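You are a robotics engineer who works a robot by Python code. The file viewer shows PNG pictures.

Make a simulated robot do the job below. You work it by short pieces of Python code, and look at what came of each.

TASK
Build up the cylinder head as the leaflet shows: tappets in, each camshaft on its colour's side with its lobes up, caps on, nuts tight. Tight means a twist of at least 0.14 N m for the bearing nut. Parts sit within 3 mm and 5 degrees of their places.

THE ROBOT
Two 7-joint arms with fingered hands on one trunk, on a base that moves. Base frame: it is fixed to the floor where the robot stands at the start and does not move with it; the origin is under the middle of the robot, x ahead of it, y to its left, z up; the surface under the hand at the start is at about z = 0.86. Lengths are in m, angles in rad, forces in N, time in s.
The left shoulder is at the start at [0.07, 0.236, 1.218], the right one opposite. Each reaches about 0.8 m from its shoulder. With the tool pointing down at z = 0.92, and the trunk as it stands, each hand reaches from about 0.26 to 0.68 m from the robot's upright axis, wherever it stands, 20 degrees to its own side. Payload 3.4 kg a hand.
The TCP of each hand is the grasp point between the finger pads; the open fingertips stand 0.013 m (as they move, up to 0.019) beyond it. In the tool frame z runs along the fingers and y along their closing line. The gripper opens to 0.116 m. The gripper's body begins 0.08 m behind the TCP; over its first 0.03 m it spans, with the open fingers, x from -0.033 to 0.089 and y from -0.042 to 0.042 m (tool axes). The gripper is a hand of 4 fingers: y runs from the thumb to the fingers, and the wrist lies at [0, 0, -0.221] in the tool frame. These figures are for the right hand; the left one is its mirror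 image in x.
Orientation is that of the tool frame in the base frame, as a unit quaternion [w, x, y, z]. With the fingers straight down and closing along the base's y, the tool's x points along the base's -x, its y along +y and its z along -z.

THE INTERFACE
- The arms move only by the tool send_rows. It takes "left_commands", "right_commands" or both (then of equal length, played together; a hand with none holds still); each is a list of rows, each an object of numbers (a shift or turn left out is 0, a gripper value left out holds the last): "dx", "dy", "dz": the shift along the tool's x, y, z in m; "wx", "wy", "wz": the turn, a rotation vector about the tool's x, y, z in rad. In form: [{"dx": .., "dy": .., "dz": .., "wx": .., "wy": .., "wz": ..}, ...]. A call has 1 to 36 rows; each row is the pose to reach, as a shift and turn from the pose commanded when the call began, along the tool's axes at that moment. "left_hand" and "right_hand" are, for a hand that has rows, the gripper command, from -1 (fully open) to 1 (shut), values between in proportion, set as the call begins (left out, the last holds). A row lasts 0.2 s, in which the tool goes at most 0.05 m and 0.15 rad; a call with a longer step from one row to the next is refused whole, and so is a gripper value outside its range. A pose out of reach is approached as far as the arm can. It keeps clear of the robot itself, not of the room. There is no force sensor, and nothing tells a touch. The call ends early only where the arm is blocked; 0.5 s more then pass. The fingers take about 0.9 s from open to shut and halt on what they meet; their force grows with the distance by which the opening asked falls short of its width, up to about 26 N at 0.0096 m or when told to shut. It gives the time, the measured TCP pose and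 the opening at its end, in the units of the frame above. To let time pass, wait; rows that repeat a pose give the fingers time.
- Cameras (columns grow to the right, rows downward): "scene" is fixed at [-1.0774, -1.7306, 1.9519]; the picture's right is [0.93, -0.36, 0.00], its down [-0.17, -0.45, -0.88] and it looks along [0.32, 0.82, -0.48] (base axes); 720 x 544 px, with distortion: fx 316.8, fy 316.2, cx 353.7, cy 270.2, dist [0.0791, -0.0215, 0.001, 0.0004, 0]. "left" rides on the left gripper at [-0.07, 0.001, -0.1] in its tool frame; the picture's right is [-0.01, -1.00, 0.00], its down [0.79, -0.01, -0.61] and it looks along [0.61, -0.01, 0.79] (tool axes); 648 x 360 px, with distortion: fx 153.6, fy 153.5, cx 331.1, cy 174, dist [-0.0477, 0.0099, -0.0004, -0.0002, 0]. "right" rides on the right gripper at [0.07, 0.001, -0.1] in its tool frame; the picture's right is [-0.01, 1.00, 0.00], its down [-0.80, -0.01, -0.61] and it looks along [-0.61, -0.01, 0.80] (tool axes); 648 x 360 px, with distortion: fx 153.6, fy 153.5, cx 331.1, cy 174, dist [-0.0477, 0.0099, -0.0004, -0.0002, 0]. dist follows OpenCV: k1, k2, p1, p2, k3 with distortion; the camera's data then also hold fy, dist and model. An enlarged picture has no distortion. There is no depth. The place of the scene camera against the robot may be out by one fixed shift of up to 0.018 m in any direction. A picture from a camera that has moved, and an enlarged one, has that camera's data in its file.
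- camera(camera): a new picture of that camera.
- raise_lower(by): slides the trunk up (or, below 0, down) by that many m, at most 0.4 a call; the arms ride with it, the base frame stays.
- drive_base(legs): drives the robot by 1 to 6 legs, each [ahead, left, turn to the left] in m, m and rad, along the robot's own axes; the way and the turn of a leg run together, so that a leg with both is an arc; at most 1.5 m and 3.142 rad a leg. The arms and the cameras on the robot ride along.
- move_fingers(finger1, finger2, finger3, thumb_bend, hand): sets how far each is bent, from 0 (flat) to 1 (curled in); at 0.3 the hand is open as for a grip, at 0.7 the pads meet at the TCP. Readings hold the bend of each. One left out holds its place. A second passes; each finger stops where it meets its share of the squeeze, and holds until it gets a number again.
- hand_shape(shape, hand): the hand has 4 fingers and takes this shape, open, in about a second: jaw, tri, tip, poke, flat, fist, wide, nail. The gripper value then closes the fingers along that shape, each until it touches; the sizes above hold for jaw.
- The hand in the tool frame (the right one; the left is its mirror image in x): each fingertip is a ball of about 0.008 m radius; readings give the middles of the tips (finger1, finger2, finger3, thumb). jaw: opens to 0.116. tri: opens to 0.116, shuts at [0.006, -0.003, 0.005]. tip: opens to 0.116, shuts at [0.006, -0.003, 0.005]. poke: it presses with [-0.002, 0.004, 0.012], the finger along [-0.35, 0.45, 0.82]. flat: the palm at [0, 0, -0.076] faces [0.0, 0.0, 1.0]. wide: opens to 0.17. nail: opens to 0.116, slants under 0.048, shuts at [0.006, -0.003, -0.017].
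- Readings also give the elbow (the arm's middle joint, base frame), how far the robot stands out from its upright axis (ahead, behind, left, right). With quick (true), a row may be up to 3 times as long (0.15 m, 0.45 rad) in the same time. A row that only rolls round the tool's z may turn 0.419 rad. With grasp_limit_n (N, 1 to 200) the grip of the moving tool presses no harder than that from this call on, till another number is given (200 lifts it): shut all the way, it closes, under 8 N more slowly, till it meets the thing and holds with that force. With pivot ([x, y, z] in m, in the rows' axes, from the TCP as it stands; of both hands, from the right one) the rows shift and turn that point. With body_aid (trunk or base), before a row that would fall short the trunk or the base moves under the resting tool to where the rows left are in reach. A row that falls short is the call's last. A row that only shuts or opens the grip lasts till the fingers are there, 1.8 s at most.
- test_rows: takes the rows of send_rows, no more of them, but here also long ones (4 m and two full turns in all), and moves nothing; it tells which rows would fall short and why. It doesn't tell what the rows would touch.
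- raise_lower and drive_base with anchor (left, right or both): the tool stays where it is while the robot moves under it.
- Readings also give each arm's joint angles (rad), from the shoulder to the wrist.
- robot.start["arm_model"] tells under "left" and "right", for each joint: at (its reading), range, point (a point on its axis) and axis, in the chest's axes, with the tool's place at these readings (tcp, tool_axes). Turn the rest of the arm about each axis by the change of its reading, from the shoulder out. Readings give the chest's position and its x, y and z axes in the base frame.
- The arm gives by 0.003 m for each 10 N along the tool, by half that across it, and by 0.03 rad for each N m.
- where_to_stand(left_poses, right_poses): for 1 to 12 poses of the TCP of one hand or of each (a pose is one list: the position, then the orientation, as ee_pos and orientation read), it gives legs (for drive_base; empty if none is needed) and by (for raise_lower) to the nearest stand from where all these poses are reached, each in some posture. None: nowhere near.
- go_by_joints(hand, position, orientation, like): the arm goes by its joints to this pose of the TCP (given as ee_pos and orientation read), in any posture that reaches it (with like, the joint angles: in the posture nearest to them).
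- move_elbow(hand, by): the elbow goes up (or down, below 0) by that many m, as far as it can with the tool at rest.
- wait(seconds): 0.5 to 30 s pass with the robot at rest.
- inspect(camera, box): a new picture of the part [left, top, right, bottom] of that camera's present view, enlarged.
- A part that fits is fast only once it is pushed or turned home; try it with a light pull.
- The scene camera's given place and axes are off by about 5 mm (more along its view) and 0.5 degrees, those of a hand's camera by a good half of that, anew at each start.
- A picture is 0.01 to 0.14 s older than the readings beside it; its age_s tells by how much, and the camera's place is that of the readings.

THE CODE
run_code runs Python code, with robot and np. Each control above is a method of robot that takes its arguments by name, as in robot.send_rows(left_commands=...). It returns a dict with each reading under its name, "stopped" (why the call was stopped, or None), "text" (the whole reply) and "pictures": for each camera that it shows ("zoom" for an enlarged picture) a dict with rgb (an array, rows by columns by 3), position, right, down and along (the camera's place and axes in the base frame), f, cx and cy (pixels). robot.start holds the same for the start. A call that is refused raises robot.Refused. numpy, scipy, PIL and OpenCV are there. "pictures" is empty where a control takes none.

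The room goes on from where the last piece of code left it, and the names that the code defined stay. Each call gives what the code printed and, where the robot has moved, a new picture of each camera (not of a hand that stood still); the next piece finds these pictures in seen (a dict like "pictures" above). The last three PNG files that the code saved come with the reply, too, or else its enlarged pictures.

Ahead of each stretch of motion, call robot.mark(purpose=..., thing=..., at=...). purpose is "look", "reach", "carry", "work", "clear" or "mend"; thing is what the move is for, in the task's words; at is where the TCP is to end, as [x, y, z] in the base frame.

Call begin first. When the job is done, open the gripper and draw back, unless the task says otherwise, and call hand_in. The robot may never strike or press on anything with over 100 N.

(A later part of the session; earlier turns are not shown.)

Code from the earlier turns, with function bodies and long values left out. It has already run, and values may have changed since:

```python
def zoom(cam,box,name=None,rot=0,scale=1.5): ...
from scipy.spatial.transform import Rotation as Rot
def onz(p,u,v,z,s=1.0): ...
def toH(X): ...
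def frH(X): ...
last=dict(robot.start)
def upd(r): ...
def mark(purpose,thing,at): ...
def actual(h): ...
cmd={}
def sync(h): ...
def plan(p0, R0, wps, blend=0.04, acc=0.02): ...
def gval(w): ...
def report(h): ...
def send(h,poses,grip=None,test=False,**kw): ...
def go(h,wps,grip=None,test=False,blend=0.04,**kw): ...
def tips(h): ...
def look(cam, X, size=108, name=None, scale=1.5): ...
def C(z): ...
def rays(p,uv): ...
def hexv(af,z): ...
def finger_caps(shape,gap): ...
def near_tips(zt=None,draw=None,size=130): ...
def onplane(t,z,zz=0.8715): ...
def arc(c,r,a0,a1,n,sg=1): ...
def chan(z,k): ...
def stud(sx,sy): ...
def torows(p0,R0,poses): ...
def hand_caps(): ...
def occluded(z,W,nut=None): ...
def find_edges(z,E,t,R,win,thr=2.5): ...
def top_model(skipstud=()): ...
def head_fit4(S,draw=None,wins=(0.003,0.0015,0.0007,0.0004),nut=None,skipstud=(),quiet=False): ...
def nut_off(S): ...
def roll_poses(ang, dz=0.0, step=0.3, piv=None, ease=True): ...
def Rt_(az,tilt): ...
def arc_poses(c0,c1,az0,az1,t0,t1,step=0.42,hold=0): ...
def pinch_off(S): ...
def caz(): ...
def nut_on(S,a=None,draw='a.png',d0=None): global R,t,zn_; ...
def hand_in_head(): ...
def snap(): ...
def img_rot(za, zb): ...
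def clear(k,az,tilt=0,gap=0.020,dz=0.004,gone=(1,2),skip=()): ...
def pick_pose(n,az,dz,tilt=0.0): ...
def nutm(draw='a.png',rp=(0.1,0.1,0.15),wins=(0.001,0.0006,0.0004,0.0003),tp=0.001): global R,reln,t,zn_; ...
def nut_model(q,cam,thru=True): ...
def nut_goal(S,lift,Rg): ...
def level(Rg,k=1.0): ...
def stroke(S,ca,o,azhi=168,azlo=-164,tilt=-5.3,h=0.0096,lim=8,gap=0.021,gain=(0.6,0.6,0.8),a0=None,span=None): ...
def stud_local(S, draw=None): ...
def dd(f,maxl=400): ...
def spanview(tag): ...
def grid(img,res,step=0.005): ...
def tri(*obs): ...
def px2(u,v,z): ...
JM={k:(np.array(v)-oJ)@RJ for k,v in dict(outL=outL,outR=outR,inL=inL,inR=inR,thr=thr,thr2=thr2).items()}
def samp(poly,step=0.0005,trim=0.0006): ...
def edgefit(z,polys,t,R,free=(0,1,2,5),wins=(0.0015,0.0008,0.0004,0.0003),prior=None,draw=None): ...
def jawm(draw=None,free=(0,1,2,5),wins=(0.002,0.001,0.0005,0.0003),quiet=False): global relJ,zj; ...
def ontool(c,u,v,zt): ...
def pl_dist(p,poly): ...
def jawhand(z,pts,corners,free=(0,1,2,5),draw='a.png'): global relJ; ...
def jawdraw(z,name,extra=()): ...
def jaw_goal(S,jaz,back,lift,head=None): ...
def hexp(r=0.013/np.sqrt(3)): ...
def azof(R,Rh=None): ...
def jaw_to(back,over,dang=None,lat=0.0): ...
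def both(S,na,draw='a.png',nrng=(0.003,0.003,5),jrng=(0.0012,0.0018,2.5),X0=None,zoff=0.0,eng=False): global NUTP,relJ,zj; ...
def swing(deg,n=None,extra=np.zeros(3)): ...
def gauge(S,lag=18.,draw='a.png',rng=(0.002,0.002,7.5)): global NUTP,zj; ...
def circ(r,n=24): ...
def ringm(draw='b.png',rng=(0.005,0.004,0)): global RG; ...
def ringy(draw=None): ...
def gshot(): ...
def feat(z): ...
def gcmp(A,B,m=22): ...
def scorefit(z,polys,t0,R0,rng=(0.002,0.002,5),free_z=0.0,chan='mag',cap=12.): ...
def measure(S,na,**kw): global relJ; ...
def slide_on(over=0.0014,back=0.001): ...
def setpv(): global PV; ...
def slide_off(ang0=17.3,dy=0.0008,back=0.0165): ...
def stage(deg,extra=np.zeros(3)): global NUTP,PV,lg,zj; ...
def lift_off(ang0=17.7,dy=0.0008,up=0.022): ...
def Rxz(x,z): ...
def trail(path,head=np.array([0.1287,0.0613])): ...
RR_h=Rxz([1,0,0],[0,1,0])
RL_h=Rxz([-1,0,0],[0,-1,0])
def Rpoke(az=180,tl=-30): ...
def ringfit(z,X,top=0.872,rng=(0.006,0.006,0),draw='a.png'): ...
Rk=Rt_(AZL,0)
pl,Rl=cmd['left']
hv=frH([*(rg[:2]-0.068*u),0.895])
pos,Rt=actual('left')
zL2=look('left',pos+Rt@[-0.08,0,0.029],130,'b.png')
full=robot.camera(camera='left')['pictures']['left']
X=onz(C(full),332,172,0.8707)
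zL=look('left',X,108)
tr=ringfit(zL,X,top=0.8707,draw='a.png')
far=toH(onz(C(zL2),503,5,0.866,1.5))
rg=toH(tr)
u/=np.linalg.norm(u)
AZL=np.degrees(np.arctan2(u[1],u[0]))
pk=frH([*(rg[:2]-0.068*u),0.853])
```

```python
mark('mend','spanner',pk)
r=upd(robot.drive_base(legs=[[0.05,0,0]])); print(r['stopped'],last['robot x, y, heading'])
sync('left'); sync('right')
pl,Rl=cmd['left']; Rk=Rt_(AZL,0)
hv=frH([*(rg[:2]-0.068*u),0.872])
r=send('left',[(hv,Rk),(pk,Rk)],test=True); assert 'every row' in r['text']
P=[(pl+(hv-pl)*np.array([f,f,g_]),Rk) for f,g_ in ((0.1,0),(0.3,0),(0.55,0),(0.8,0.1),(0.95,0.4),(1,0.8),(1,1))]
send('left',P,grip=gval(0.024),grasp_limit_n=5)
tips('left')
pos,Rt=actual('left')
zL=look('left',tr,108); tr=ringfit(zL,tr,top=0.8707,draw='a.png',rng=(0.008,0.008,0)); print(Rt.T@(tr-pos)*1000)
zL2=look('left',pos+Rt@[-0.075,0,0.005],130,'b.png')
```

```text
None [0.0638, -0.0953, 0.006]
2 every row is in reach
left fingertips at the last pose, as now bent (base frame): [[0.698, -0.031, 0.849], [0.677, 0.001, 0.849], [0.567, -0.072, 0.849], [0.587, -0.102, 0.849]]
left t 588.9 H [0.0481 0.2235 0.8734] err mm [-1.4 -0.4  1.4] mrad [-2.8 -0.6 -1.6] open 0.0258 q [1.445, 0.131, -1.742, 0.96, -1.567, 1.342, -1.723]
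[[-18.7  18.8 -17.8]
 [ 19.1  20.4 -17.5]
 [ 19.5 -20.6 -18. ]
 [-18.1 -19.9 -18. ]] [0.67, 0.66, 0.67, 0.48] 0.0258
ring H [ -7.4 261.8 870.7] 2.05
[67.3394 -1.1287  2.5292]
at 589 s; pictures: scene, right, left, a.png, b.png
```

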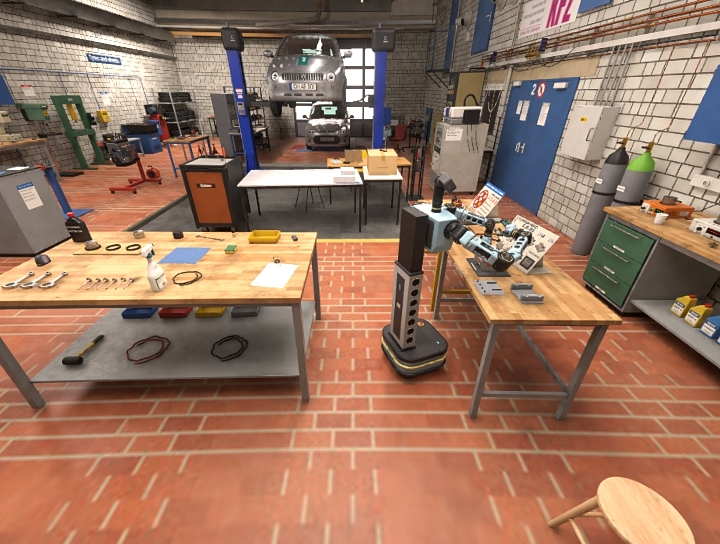

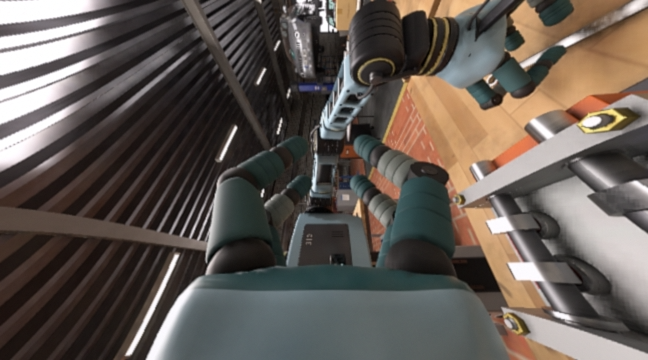

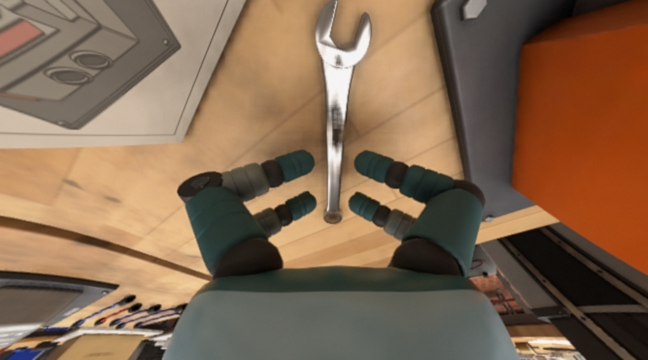

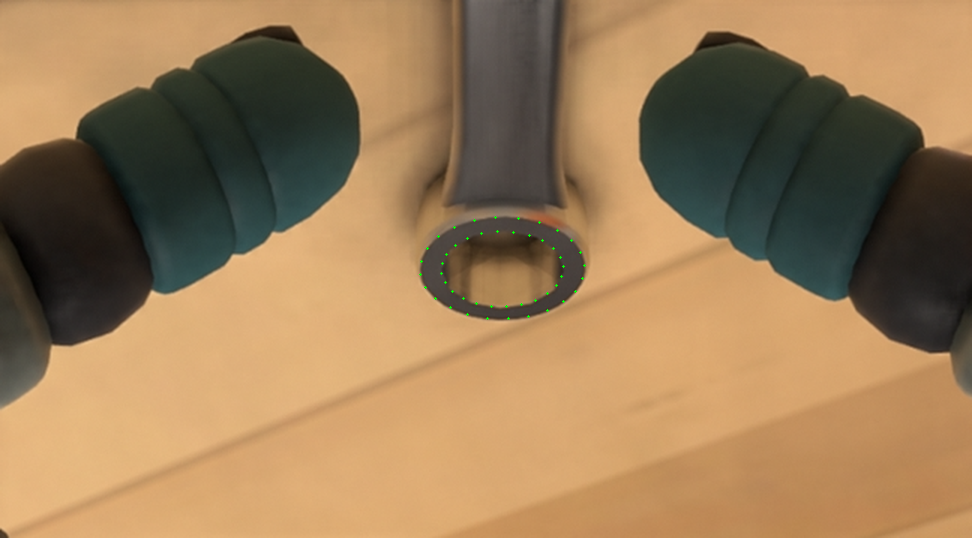

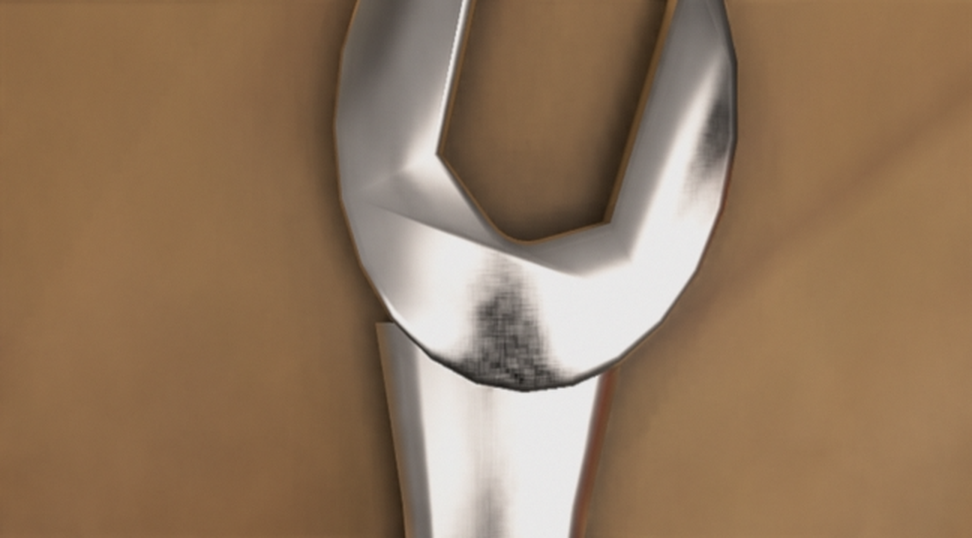

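```python
pl,Rl=cmd['left']
tg=pl+Rl@[0,-0.0013,0]; tg[2]=pl[2]-(0.8727-0.853)
mark('mend','spanner',tg)
send('left',[(pl+(tg-pl)*f,Rl) for f in (0.15,0.45,0.72,0.88,0.96,1.0)])
tips('left')
pos,Rt=actual('left')
zL=look('left',pos+Rt@[0,0,-0.012],108,'a.png')
```

```text
left t 590.5 H [0.0478 0.2244 0.8512] err mm [-0.9  1.5 -1.1] mrad [-1.4 -2.2 -0.5] open 0.0236 q [1.408, 0.115, -1.754, 0.927, -1.581, 1.309, -1.735]
[[-19.   19.3 -16.7]
 [ 19.   19.5 -16.8]
 [ 18.8 -20.9 -16.6]
 [-18.  -19.9 -17.9]] [0.66, 0.66, 0.66, 0.48] 0.0236
at 590 s; pictures: scene, left, a.png
```

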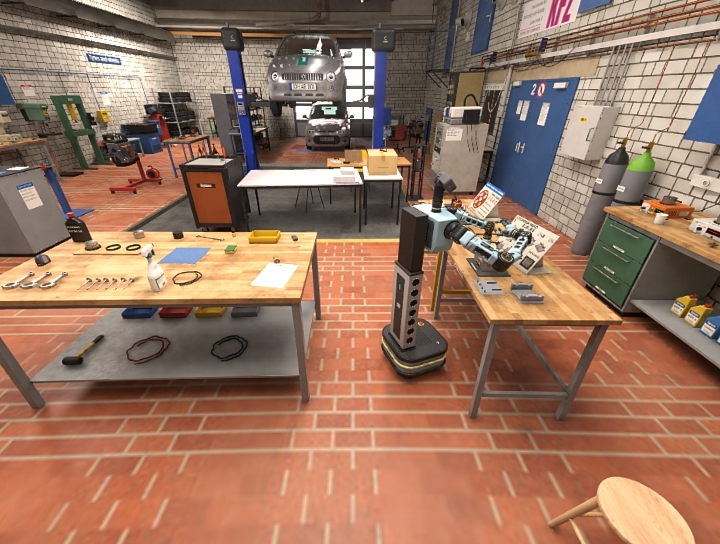

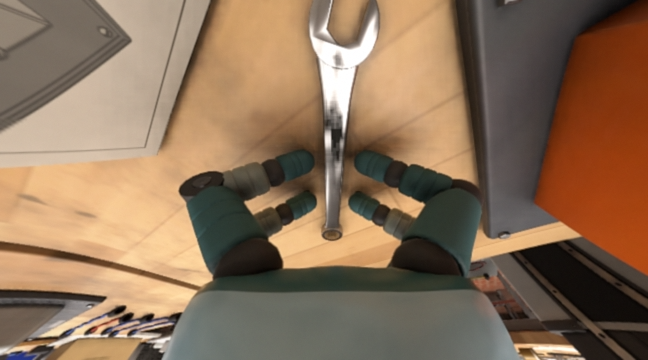

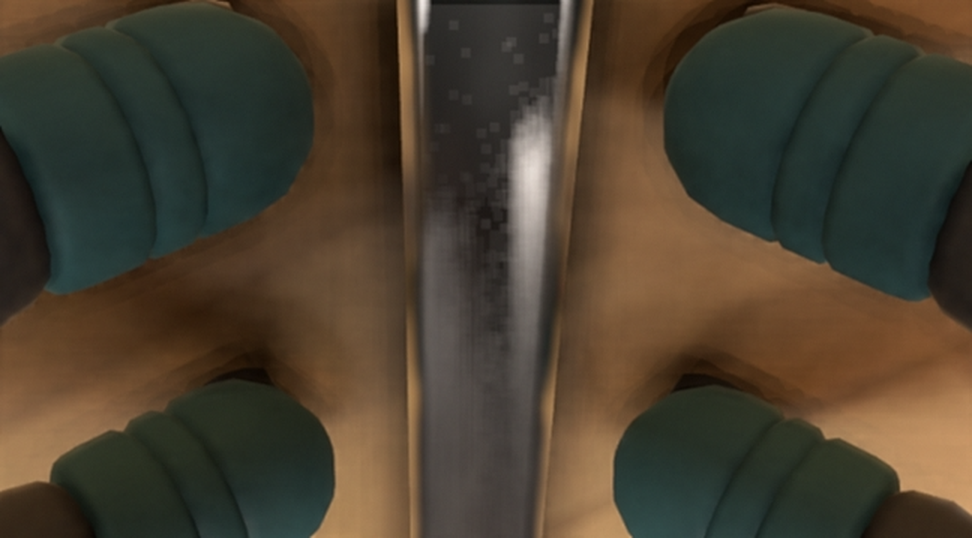

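```python
pos,Rt=actual('left')
zR=look('left',pos+Rt@[0.067,0,-0.018],70,'a.png')
zJ=look('left',pos+Rt@[-0.075,-0.002,-0.014],130,'b.png')
def ontool2(z,u,v,zt,h='left'):
    pos,Rt=actual(h); c=C(z); d=Rt.T@rays(c,[[u/1.5,v/1.5]])[0]; o=Rt.T@(np.array(c['position'])-pos); return o+d*(zt-o[2])/d[2]
print(Rt.T@(np.array(C(zR)['position'])-pos))
```

```text
[-0.0724  0.0029 -0.0995]
at 590 s; pictures: a.png, b.png
```

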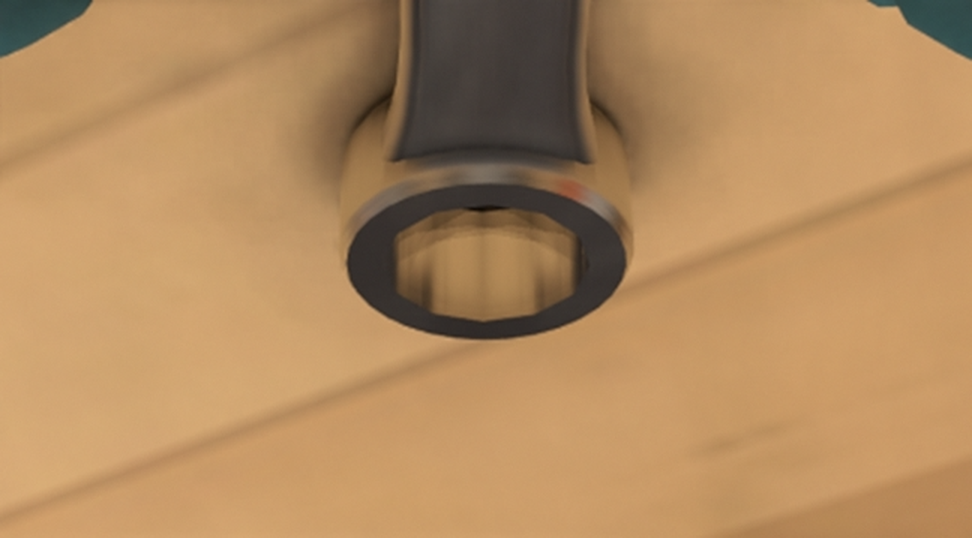

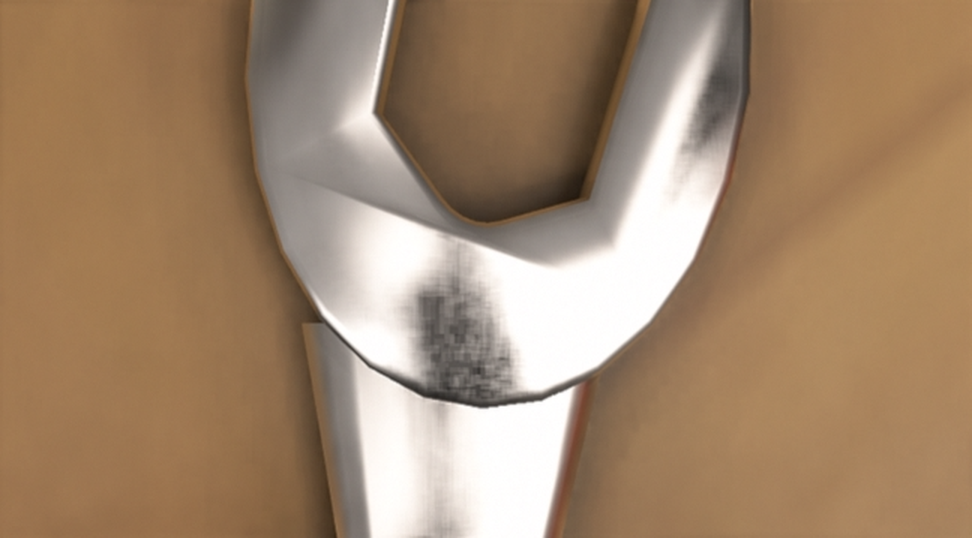

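```python
for zb in (-0.012,-0.010,-0.008,-0.006):
    a=ontool2(zJ,384,113,zb-0.0003); b=ontool2(zJ,583,197,zb-0.0003); rr=ontool2(zR,487,263,zb-0.0087)
    l=ontool2(zJ,245,76,zb-0.0025); r_=ontool2(zJ,752,85,zb-0.0025)
    print(zb,'jaw gap %.2f'%(np.linalg.norm(a-b)*1000),'head w %.2f'%(np.linalg.norm(l-r_)*1000),'len %.1f'%(np.linalg.norm(((a+b)/2-rr)[:2])*1000),np.round(rr*1000,1),np.round((a+b)/2*1000,1))
print(np.linalg.norm(JM['inL'][0]-JM['inR'][0])*1000, np.linalg.norm(JM['outL'][3]-JM['outR'][4])*1000)
```

```text
-0.012 jaw gap 12.99 head w 29.50 len 142.5 [ 61.6  -0.1 -20.7] [-80.9  -1.8 -12.3]
-0.01 jaw gap 13.29 head w 30.20 len 146.1 [ 65.   -0.2 -18.7] [-81.1  -1.9 -10.3]
-0.008 jaw gap 13.59 head w 30.89 len 149.7 [ 68.4  -0.2 -16.7] [-81.3  -2.   -8.3]
-0.006 jaw gap 13.89 head w 31.59 len 153.3 [ 71.8  -0.3 -14.7] [-81.5  -2.1  -6.3]
13.541290042402505 30.732818495421053
at 590 s; pictures: none, as the robot has not moved
```

```python
pl,Rl=cmd['left']
mark('mend','spanner',pl)
send('left',[(pl-[0,0,0.0012],Rl)])
pl,Rl=cmd['left']
send('left',[(pl,Rl)],grip=1.0,grasp_limit_n=5)
tips('left')
pos,Rt=actual('left')
zL=look('left',pos+Rt@[0,0,-0.012],108,'a.png')
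```

```text
left t 590.8 H [0.0475 0.2238 0.8507] err mm [-1.1  0.9 -0.4] mrad [-1.3 -2.7 -0.7] open 0.0236 q [1.408, 0.115, -1.754, 0.929, -1.581, 1.307, -1.731]
left t 591.9 H [0.048  0.2243 0.8511] err mm [-0.6  1.4 -0. ] mrad [-1.2 -3.2 -0.2] open 0.0064 q [1.408, 0.113, -1.754, 0.923, -1.581, 1.307, -1.737]
[[-19.1  11.5 -17.2]
 [ 19.   12.3 -16.9]
 [ 18.8 -12.1 -17.3]
 [-18.1 -12.2 -16.9]] [0.73, 0.73, 0.73, 0.48] 0.0064
at 592 s; pictures: scene, left, a.png
```

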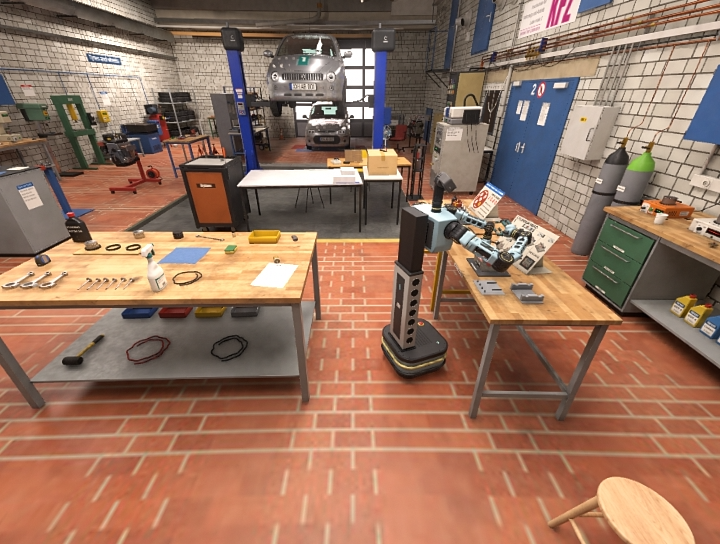

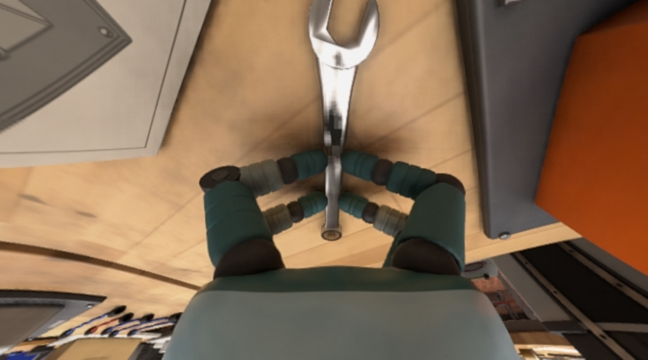

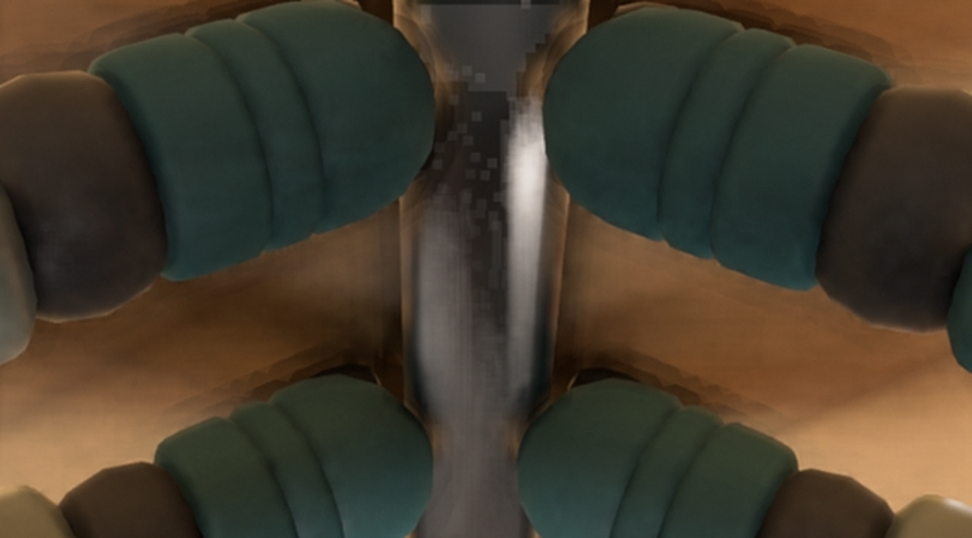

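```python
pl,Rl=cmd['left']
mark('mend','spanner',pl+[0,0,0.022])
send('left',[(pl+[0,0,z],Rl) for z in (0.003,0.009,0.016,0.022)])
tips('left')
pos,Rt=actual('left')
zL=look('left',pos+Rt@[0,0,-0.012],108,'a.png')
zJ=look('left',pos+Rt@[-0.075,-0.002,-0.014],130,'b.png')
```

```text
left t 593.2 H [0.0476 0.2222 0.8725] err mm [-1.1 -0.6 -0.6] mrad [-3.2 -3.7 -1.7] open 0.0057 q [1.445, 0.136, -1.74, 0.974, -1.571, 1.342, -1.716]
[[-19.6   9.8 -17.9]
 [ 18.6   9.9 -18.2]
 [ 18.9  -9.9 -17.6]
 [-18.4  -9.9 -18.1]] [0.74, 0.74, 0.74, 0.49] 0.0057
at 593 s; pictures: scene, left, a.png, b.png
```

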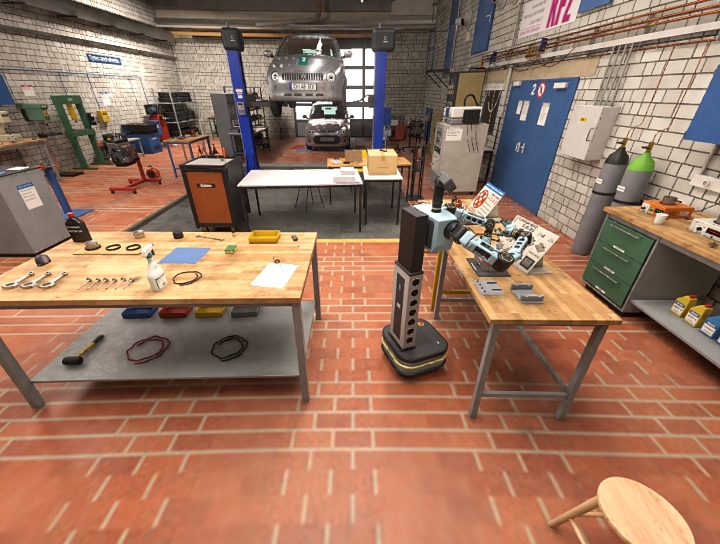

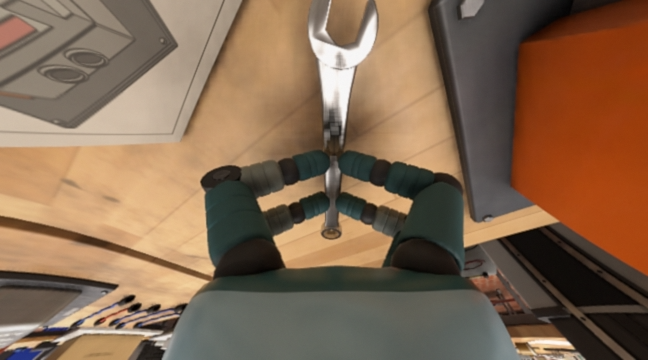

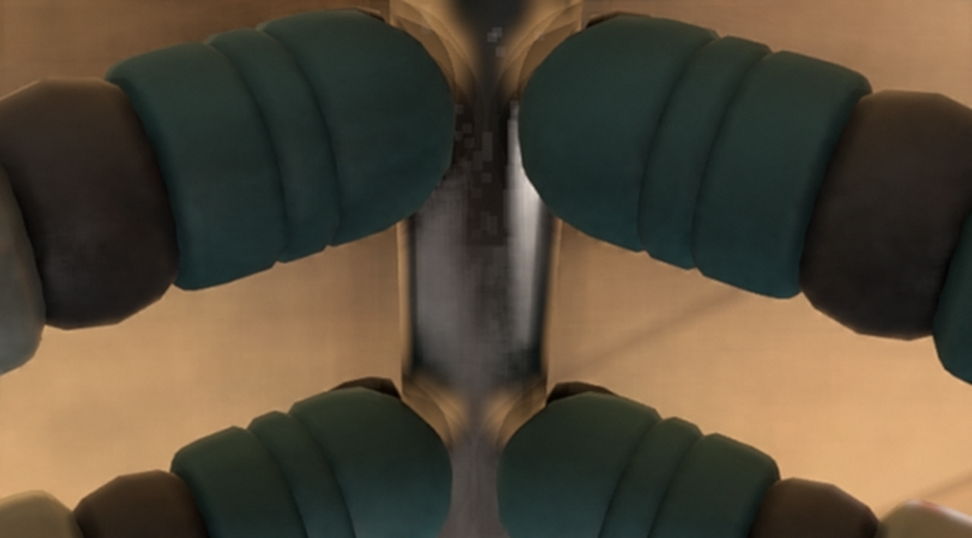

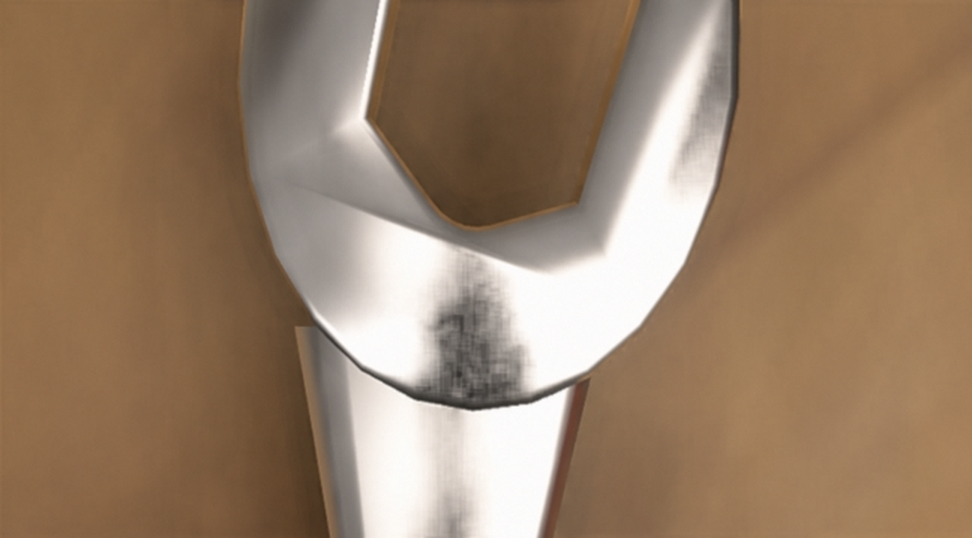

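```python
HO=np.array([0.535,-0.005,1.12]); print(toH(HO))
pl,Rl=cmd['left']; pr,Rr=cmd['right']
Rmid=Rot.from_matrix(np.array([Rl,Rl,RL_h])).mean().as_matrix()
wl=[(pl+[-0.012,0.005,0.05],Rl,0.022,0.08),(np.array([0.56,0.0,1.03]),Rmid,0.028,0.1),(HO,RL_h,0.028,0.1)]
Pl=plan(pl,Rl,wl,0.04,0.006); n=len(Pl)
for p,R in Pl[::3]: print(np.round(toH(p),3),np.round(toH(p+R@[-0.096,0,-0.01]),3))
pre=HO+[0.0194,0.0067-0.04,0]
f=np.clip((np.arange(1,n+1)-n*0.45)/(n*0.55),0,1); f=f*f*(3-2*f)
Pr=[(pr+(pre-pr)*u_,Rr if u_==0 else RR_h) for u_ in f]
r=robot.test_rows(left_commands=torows(pl,Rl,Pl),right_commands=torows(pr,Rr,Pr)); print(n,r['text'][:500])
```

```text
[-0.0587  0.2324  1.12  ]
[0.048 0.223 0.876] [0.126 0.167 0.886]
[0.036 0.224 0.916] [0.115 0.168 0.926]
[0.002 0.234 0.972] [0.086 0.189 0.991]
[-0.034  0.243  1.033] [0.054 0.215 1.058]
[-0.042  0.242  1.052] [0.05  0.232 1.079]
[-0.047  0.24   1.072] [0.046 0.248 1.096]
[-0.052  0.237  1.092] [0.04  0.262 1.109]
[-0.056  0.234  1.111] [0.032 0.272 1.117]
[-0.059  0.233  1.119] [0.028 0.276 1.12 ]
26 every row is in reach
left fingertips at the last pose, as now bent (base frame): [[0.553, 0.014, 1.111], [0.515, 0.014, 1.111], [0.515, 0.014, 1.131], [0.553, 0.014, 1.131]]
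right fingertips at the last pose, as now bent (base frame): [[0.574, -0.031, 1.096], [0.536, -0.031, 1.096], [0.536, -0.03, 1.146], [0.573, -0.032, 1.145]]
at 593 s; pictures: scene
```

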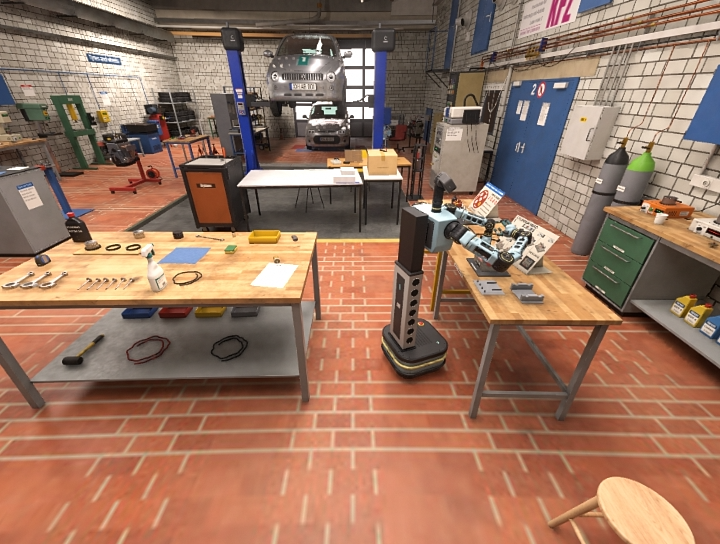

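```python
mark('mend','spanner',HO)
r=upd(robot.send_rows(left_commands=torows(pl,Rl,Pl),right_commands=torows(pr,Rr,Pr)))
cmd['left']=Pl[-1]; cmd['right']=Pr[-1]; print(r['stopped']); report('left'); report('right'); tips('left'); tips('right')
pos,Rt=actual('right'); posL,RtL=actual('left')
print('left TCP in right tool',np.round(Rt.T@(posL-pos)*1000,1), np.round(np.degrees(Rot.from_matrix(Rt.T@RtL@np.diag([-1,1,-1.]).T).as_rotvec()),2))
zA=look('right',pos+Rt@[0.066,0,0.044],108,'a.png')
zB=look('right',pos+Rt@[-0.012,0,0.044],108,'b.png')
zC=look('left',posL+RtL@[-0.02,0,0.0],160,'c.png')
```

```text
None
left t 599.6 H [-0.0602  0.2341  1.1203] err mm [-1.5  1.7  0.3] mrad [ 0.1 -2.9  3.7] open 0.0051 q [0.991, 1.091, -1.105, 1.784, -0.26, 0.939, -1.581]
right t 599.6 H [-0.0293  0.2107  1.1216] err mm [-0.7  2.4  1.6] mrad [ 1.8 -3.2  1.4] open 0.0337 q [0.913, 0.604, -0.96, 1.682, -0.768, 0.745, -1.241]
[[-19.6   9.8 -17.9]
 [ 19.5  10.1 -19. ]
 [ 19.2 -10.6 -19.1]
 [-18.4  -9.9 -18.1]] [0.74, 0.74, 0.75, 0.49] 0.0051
[[ 18.9  24.6   5.4]
 [-18.3  24.8   5.2]
 [-18.5 -25.    4.6]
 [ 18.  -23.4   3.5]] [0.58, 0.59, 0.59, 0.58] 0.0337
left TCP in right tool [-20.4   1.2  33. ] [-0.09 -0.13  0.05]
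at 600 s; pictures: scene, right, left, a.png, b.png, c.png
```

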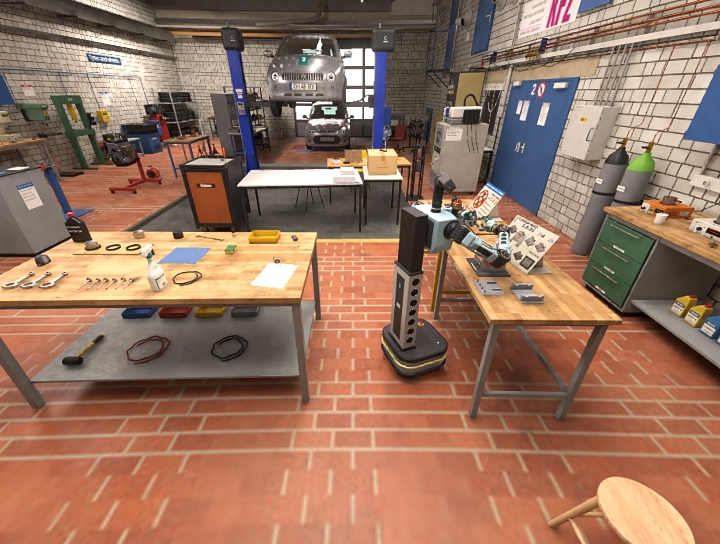

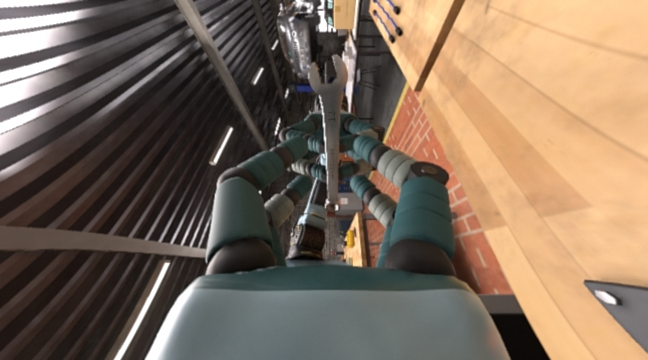

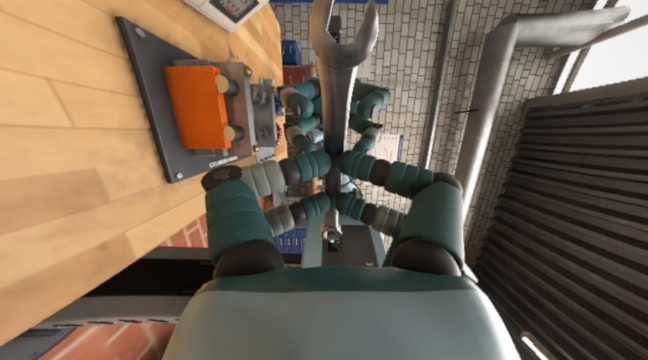

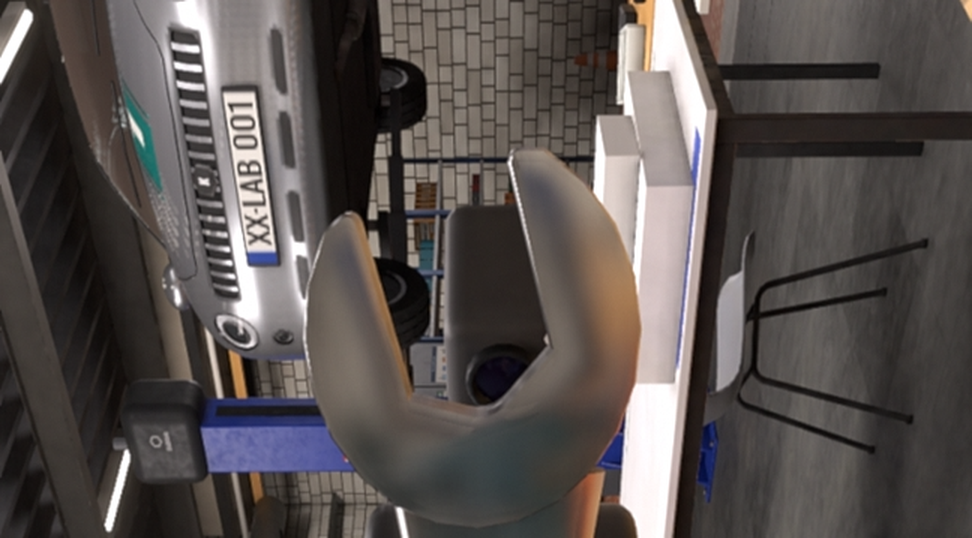

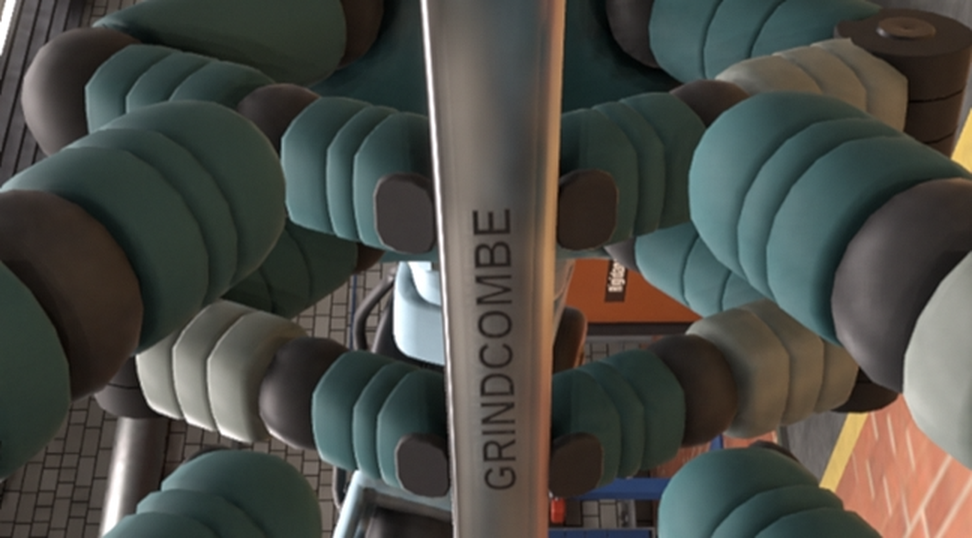

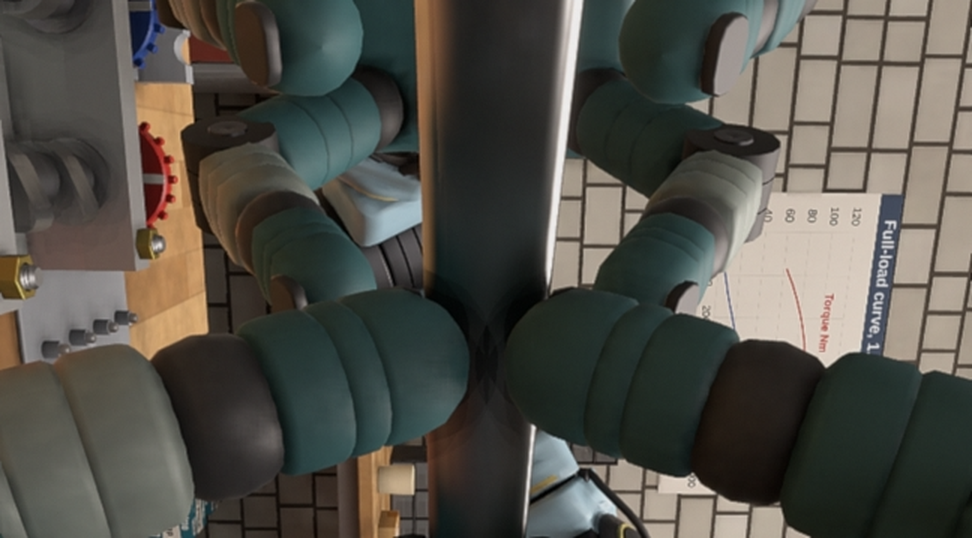

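```python
for zt in (0.038,0.040,0.042,0.044):
    E=ontool2(zB,491,210,zt,'right'); G_=ontool2(zB,500,490,zt,'right')
    a=ontool2(zA,413,393,zt+0.005,'right'); b=ontool2(zA,549,347,zt+0.005,'right')
    n1=ontool2(zB,496,210,zt+0.0025,'right'); n2=ontool2(zB,500,464,zt+0.0025,'right')
    print(zt,'text len %.2f'%(np.linalg.norm(E-G_)*1000),'E',np.round(E*1000,1),'G',np.round(G_*1000,1),'throat',np.round((a+b)*500,1),'gap %.2f'%(np.linalg.norm(a-b)*1000),'throat-G %.1f'%(((a+b)/2-G_)[0]*1000),'nails',np.round(n1*1000,1),np.round(n2*1000,1))
print('ref throat-G',(0.3341-0.0041-0.2286)*1000)
```

```text
0.038 text len 40.69 E [-0.9  0.8 38. ] G [-41.5   1.6  38. ] throat [58.4 -0.4 43. ] gap 13.39 throat-G 99.9 nails [-2.2  1.4 40.5] [-39.2   1.6  40.5]
0.04 text len 41.28 E [-1.9  0.8 40. ] G [-43.2   1.6  40. ] throat [58.2 -0.4 45. ] gap 13.58 throat-G 101.4 nails [-3.2  1.4 42.5] [-40.8   1.7  42.5]
0.042 text len 41.87 E [-3.   0.8 42. ] G [-44.8   1.6  42. ] throat [58.  -0.4 47. ] gap 13.77 throat-G 102.8 nails [-4.3  1.4 44.5] [-42.3   1.7  44.5]
0.044 text len 42.46 E [-4.   0.8 44. ] G [-46.5   1.6  44. ] throat [57.8 -0.4 49. ] gap 13.96 throat-G 104.3 nails [-5.3  1.4 46.5] [-43.9   1.7  46.5]
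ref throat-G 101.40000000000002
at 600 s; pictures: none, as the robot has not moved
```

```python
pr,Rr=cmd['right']
tg=pr+Rr@[-0.0025,0.0008,0.0388]
mark('mend','spanner',tg)
send('right',[(pr+Rr@(np.array([-0.0025,0.0008,0])*min(1,2.5*f)+[0,0,0.0388*f]),Rr) for f in (0.1,0.35,0.62,0.84,0.96,1.0)],grasp_limit_n=200)
tips('right'); tips('left')
pos,Rt=actual('right'); posL,RtL=actual('left')
print('left TCP in right tool',np.round(Rt.T@(posL-pos)*1000,1))
zA=look('right',pos+Rt@[0.066,0,0.004],120,'a.png')
zB=look('right',pos+Rt@[-0.012,0,0.004],108,'b.png')
```

```text
right t 601.1 H [-0.0451  0.2453  1.1194] err mm [-0.2  1.6  0.2] mrad [-0.5 -2.7 -1.3] open 0.0337 q [0.948, 0.511, -1.014, 1.651, -0.82, 0.679, -1.211]
[[ 18.9  24.6   5.4]
 [-18.3  24.8   5.2]
 [-18.5 -25.    4.6]
 [ 18.  -23.4   3.5]] [0.58, 0.59, 0.59, 0.58] 0.0337
[[-19.6   9.8 -17.9]
 [ 19.5  10.1 -19. ]
 [ 19.2 -10.6 -19.1]
 [-18.4  -9.9 -18.1]] [0.74, 0.74, 0.75, 0.49] 0.0051
left TCP in right tool [-18.1  -0.9  -4.9]
at 601 s; pictures: scene, right, a.png, b.png
```

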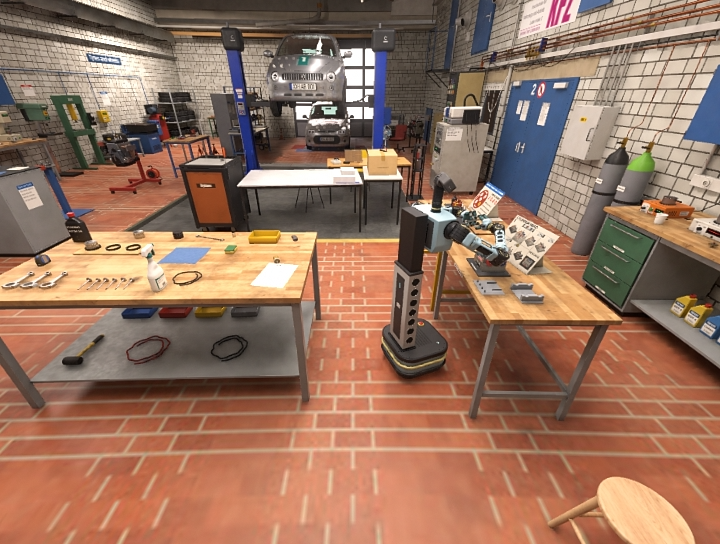

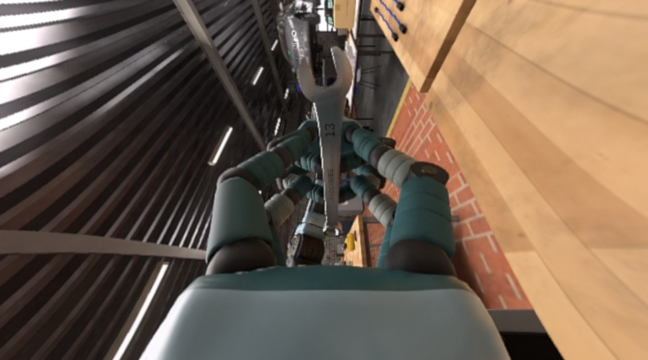

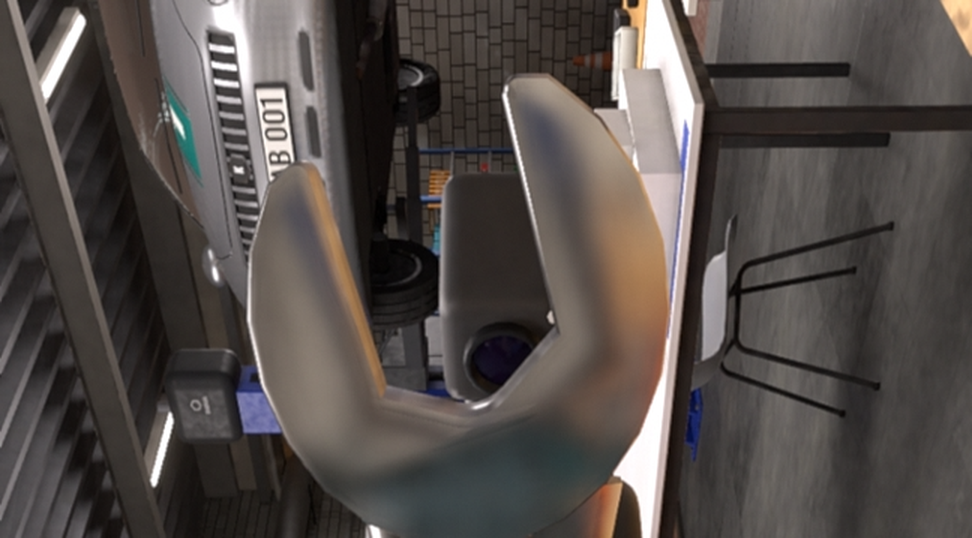

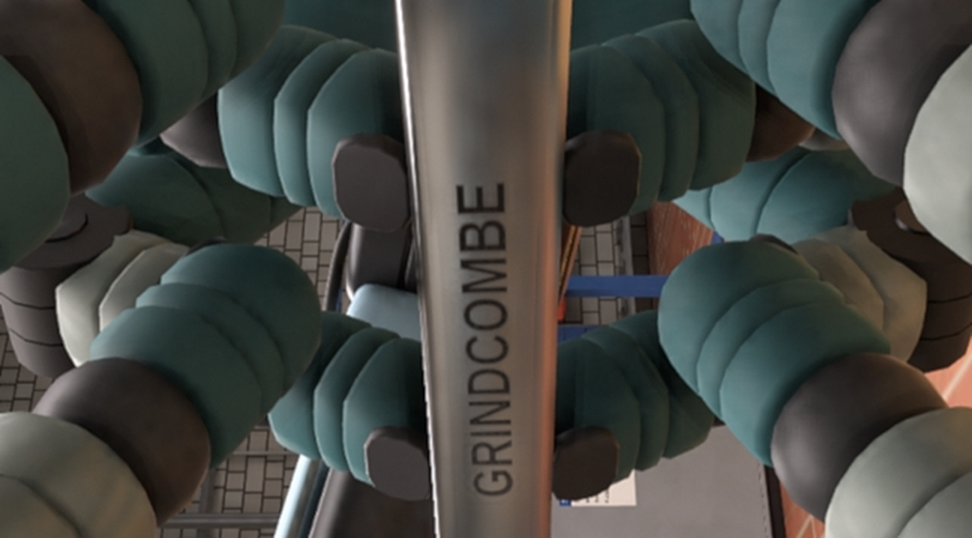

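```python
for zt in (0.0,0.001,0.002,0.003):
    E=ontool2(zB,481,184,zt,'right'); G_=ontool2(zB,494,497,zt,'right')
    a=ontool2(zA,386,387,zt+0.005,'right'); b=ontool2(zA,556,328,zt+0.005,'right')
    n1=ontool2(zB,486,179,zt+0.0025,'right'); n2=ontool2(zB,492,463,zt+0.0025,'right')
    print(zt,'text len %.2f'%(np.linalg.norm(E-G_)*1000),'E',np.round(E*1000,1),'G',np.round(G_*1000,1),'throat',np.round((a+b)*500,1),'gap %.2f'%(np.linalg.norm(a-b)*1000),'throat-G %.1f'%(((a+b)/2-G_)[0]*1000),'nails',np.round(n1*1000,1),np.round(n2*1000,1))
```

```text
0.0 text len 41.17 E [ 1.  -0.2  0. ] G [-40.1   0.6   0. ] throat [60.8 -1.6  5. ] gap 13.88 throat-G 100.9 nails [-0.2  0.2  2.5] [-37.5   0.4   2.5]
0.001 text len 41.58 E [ 0.3 -0.2  1. ] G [-41.3   0.6   1. ] throat [60.7 -1.6  6. ] gap 14.01 throat-G 101.9 nails [-0.9  0.2  3.5] [-38.6   0.4   3.5]
0.002 text len 41.99 E [-0.4 -0.3  2. ] G [-42.4   0.6   2. ] throat [60.6 -1.6  7. ] gap 14.14 throat-G 103.0 nails [-1.6  0.2  4.5] [-39.7   0.4   4.5]
0.003 text len 42.41 E [-1.1 -0.3  3. ] G [-43.5   0.6   3. ] throat [60.5 -1.6  8. ] gap 14.28 throat-G 104.0 nails [-2.3  0.2  5.5] [-40.7   0.4   5.5]
at 601 s; pictures: none, as the robot has not moved
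```

```python
pr,Rr=cmd['right']
mark('mend','spanner',pr)
send('right',[(pr,Rr)],grip=1.0,grasp_limit_n=200)
tips('right'); tips('left')
pos,Rt=actual('right')
zA=look('right',pos+Rt@[0.066,0,0.004],120,'a.png')
zB=look('right',pos+Rt@[0.0,0,0.004],108,'b.png')
```

```text
right t 606.2 H [-0.0452  0.2452  1.1192] err mm [-0.3  1.5  0. ] mrad [ 0.5 -2.1 -1.9] open 0.0096 q [0.946, 0.511, -1.014, 1.651, -0.82, 0.679, -1.211]
[[ 19.2   3.4   0.8]
 [-19.1   4.6   1. ]
 [-19.   -5.    1.8]
 [ 18.   -6.5   0.8]] [0.73, 0.72, 0.72, 0.68] 0.0096
[[-18.8   6.3 -18.5]
 [ 19.2   5.3 -17.8]
 [ 18.8  -6.3 -17.5]
 [-18.3  -5.7 -17.2]] [0.76, 0.76, 0.76, 0.55] 0.0001
at 608 s; pictures: scene, right, left, a.png, b.png
```

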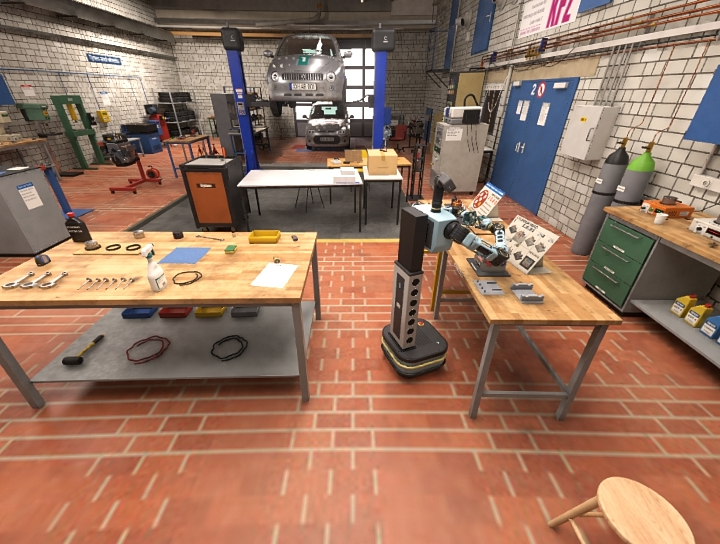

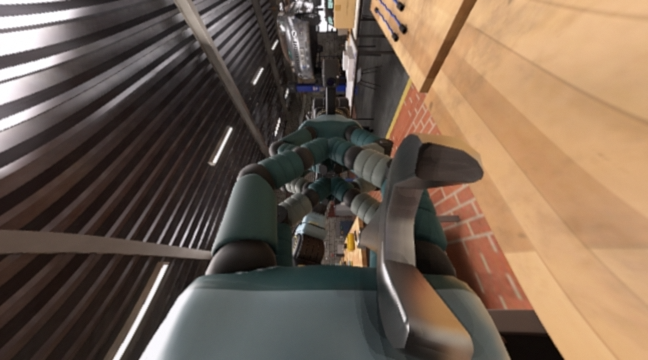

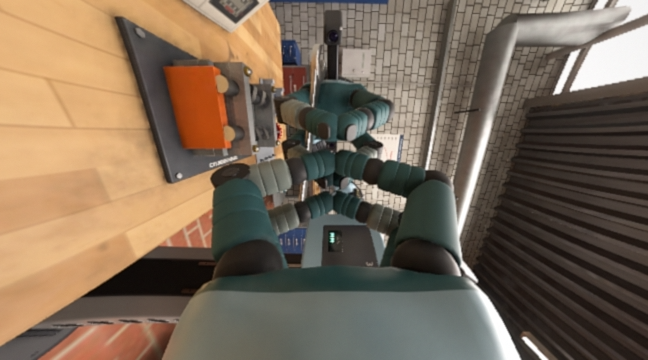

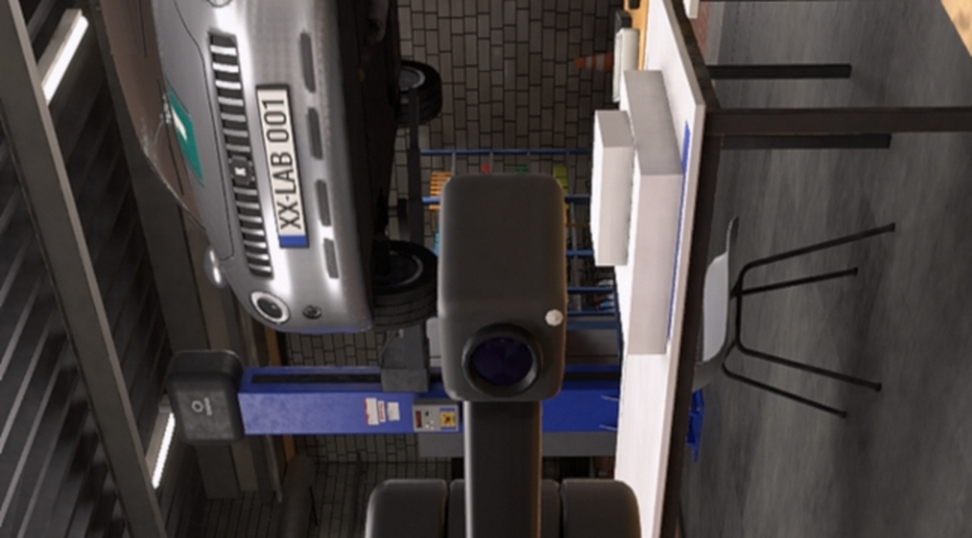

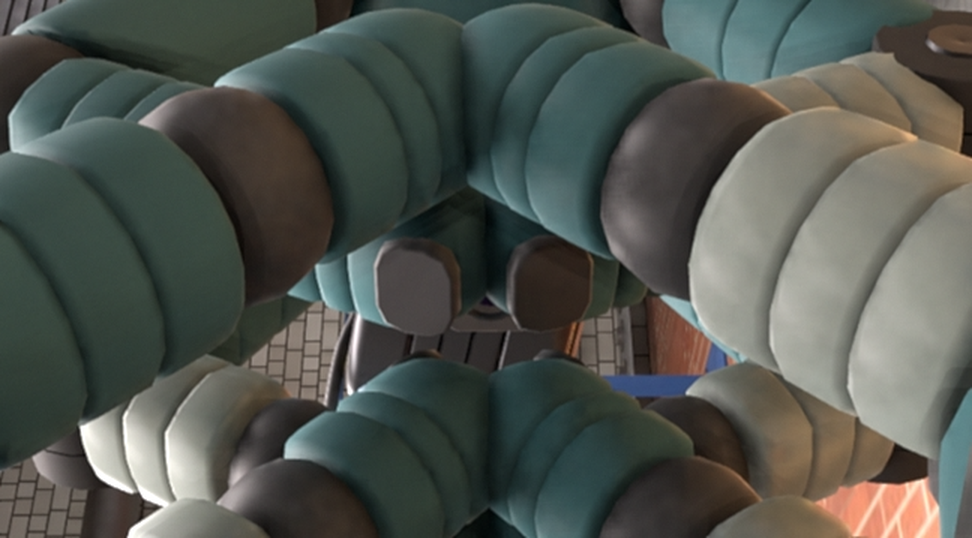

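```python
pos,Rt=actual('right')
z1=zoom('right',[300,110,560,360],'a.png',scale=1.5); z1['cam']='right'
z2=zoom('left',[262,30,402,170],'b.png',scale=1.5); z2['cam']='left'
z3=look('scene',pos+Rt@[0,0,-0.04],80,'c.png')
```

```text
at 611 s; pictures: a.png, b.png, c.png
```

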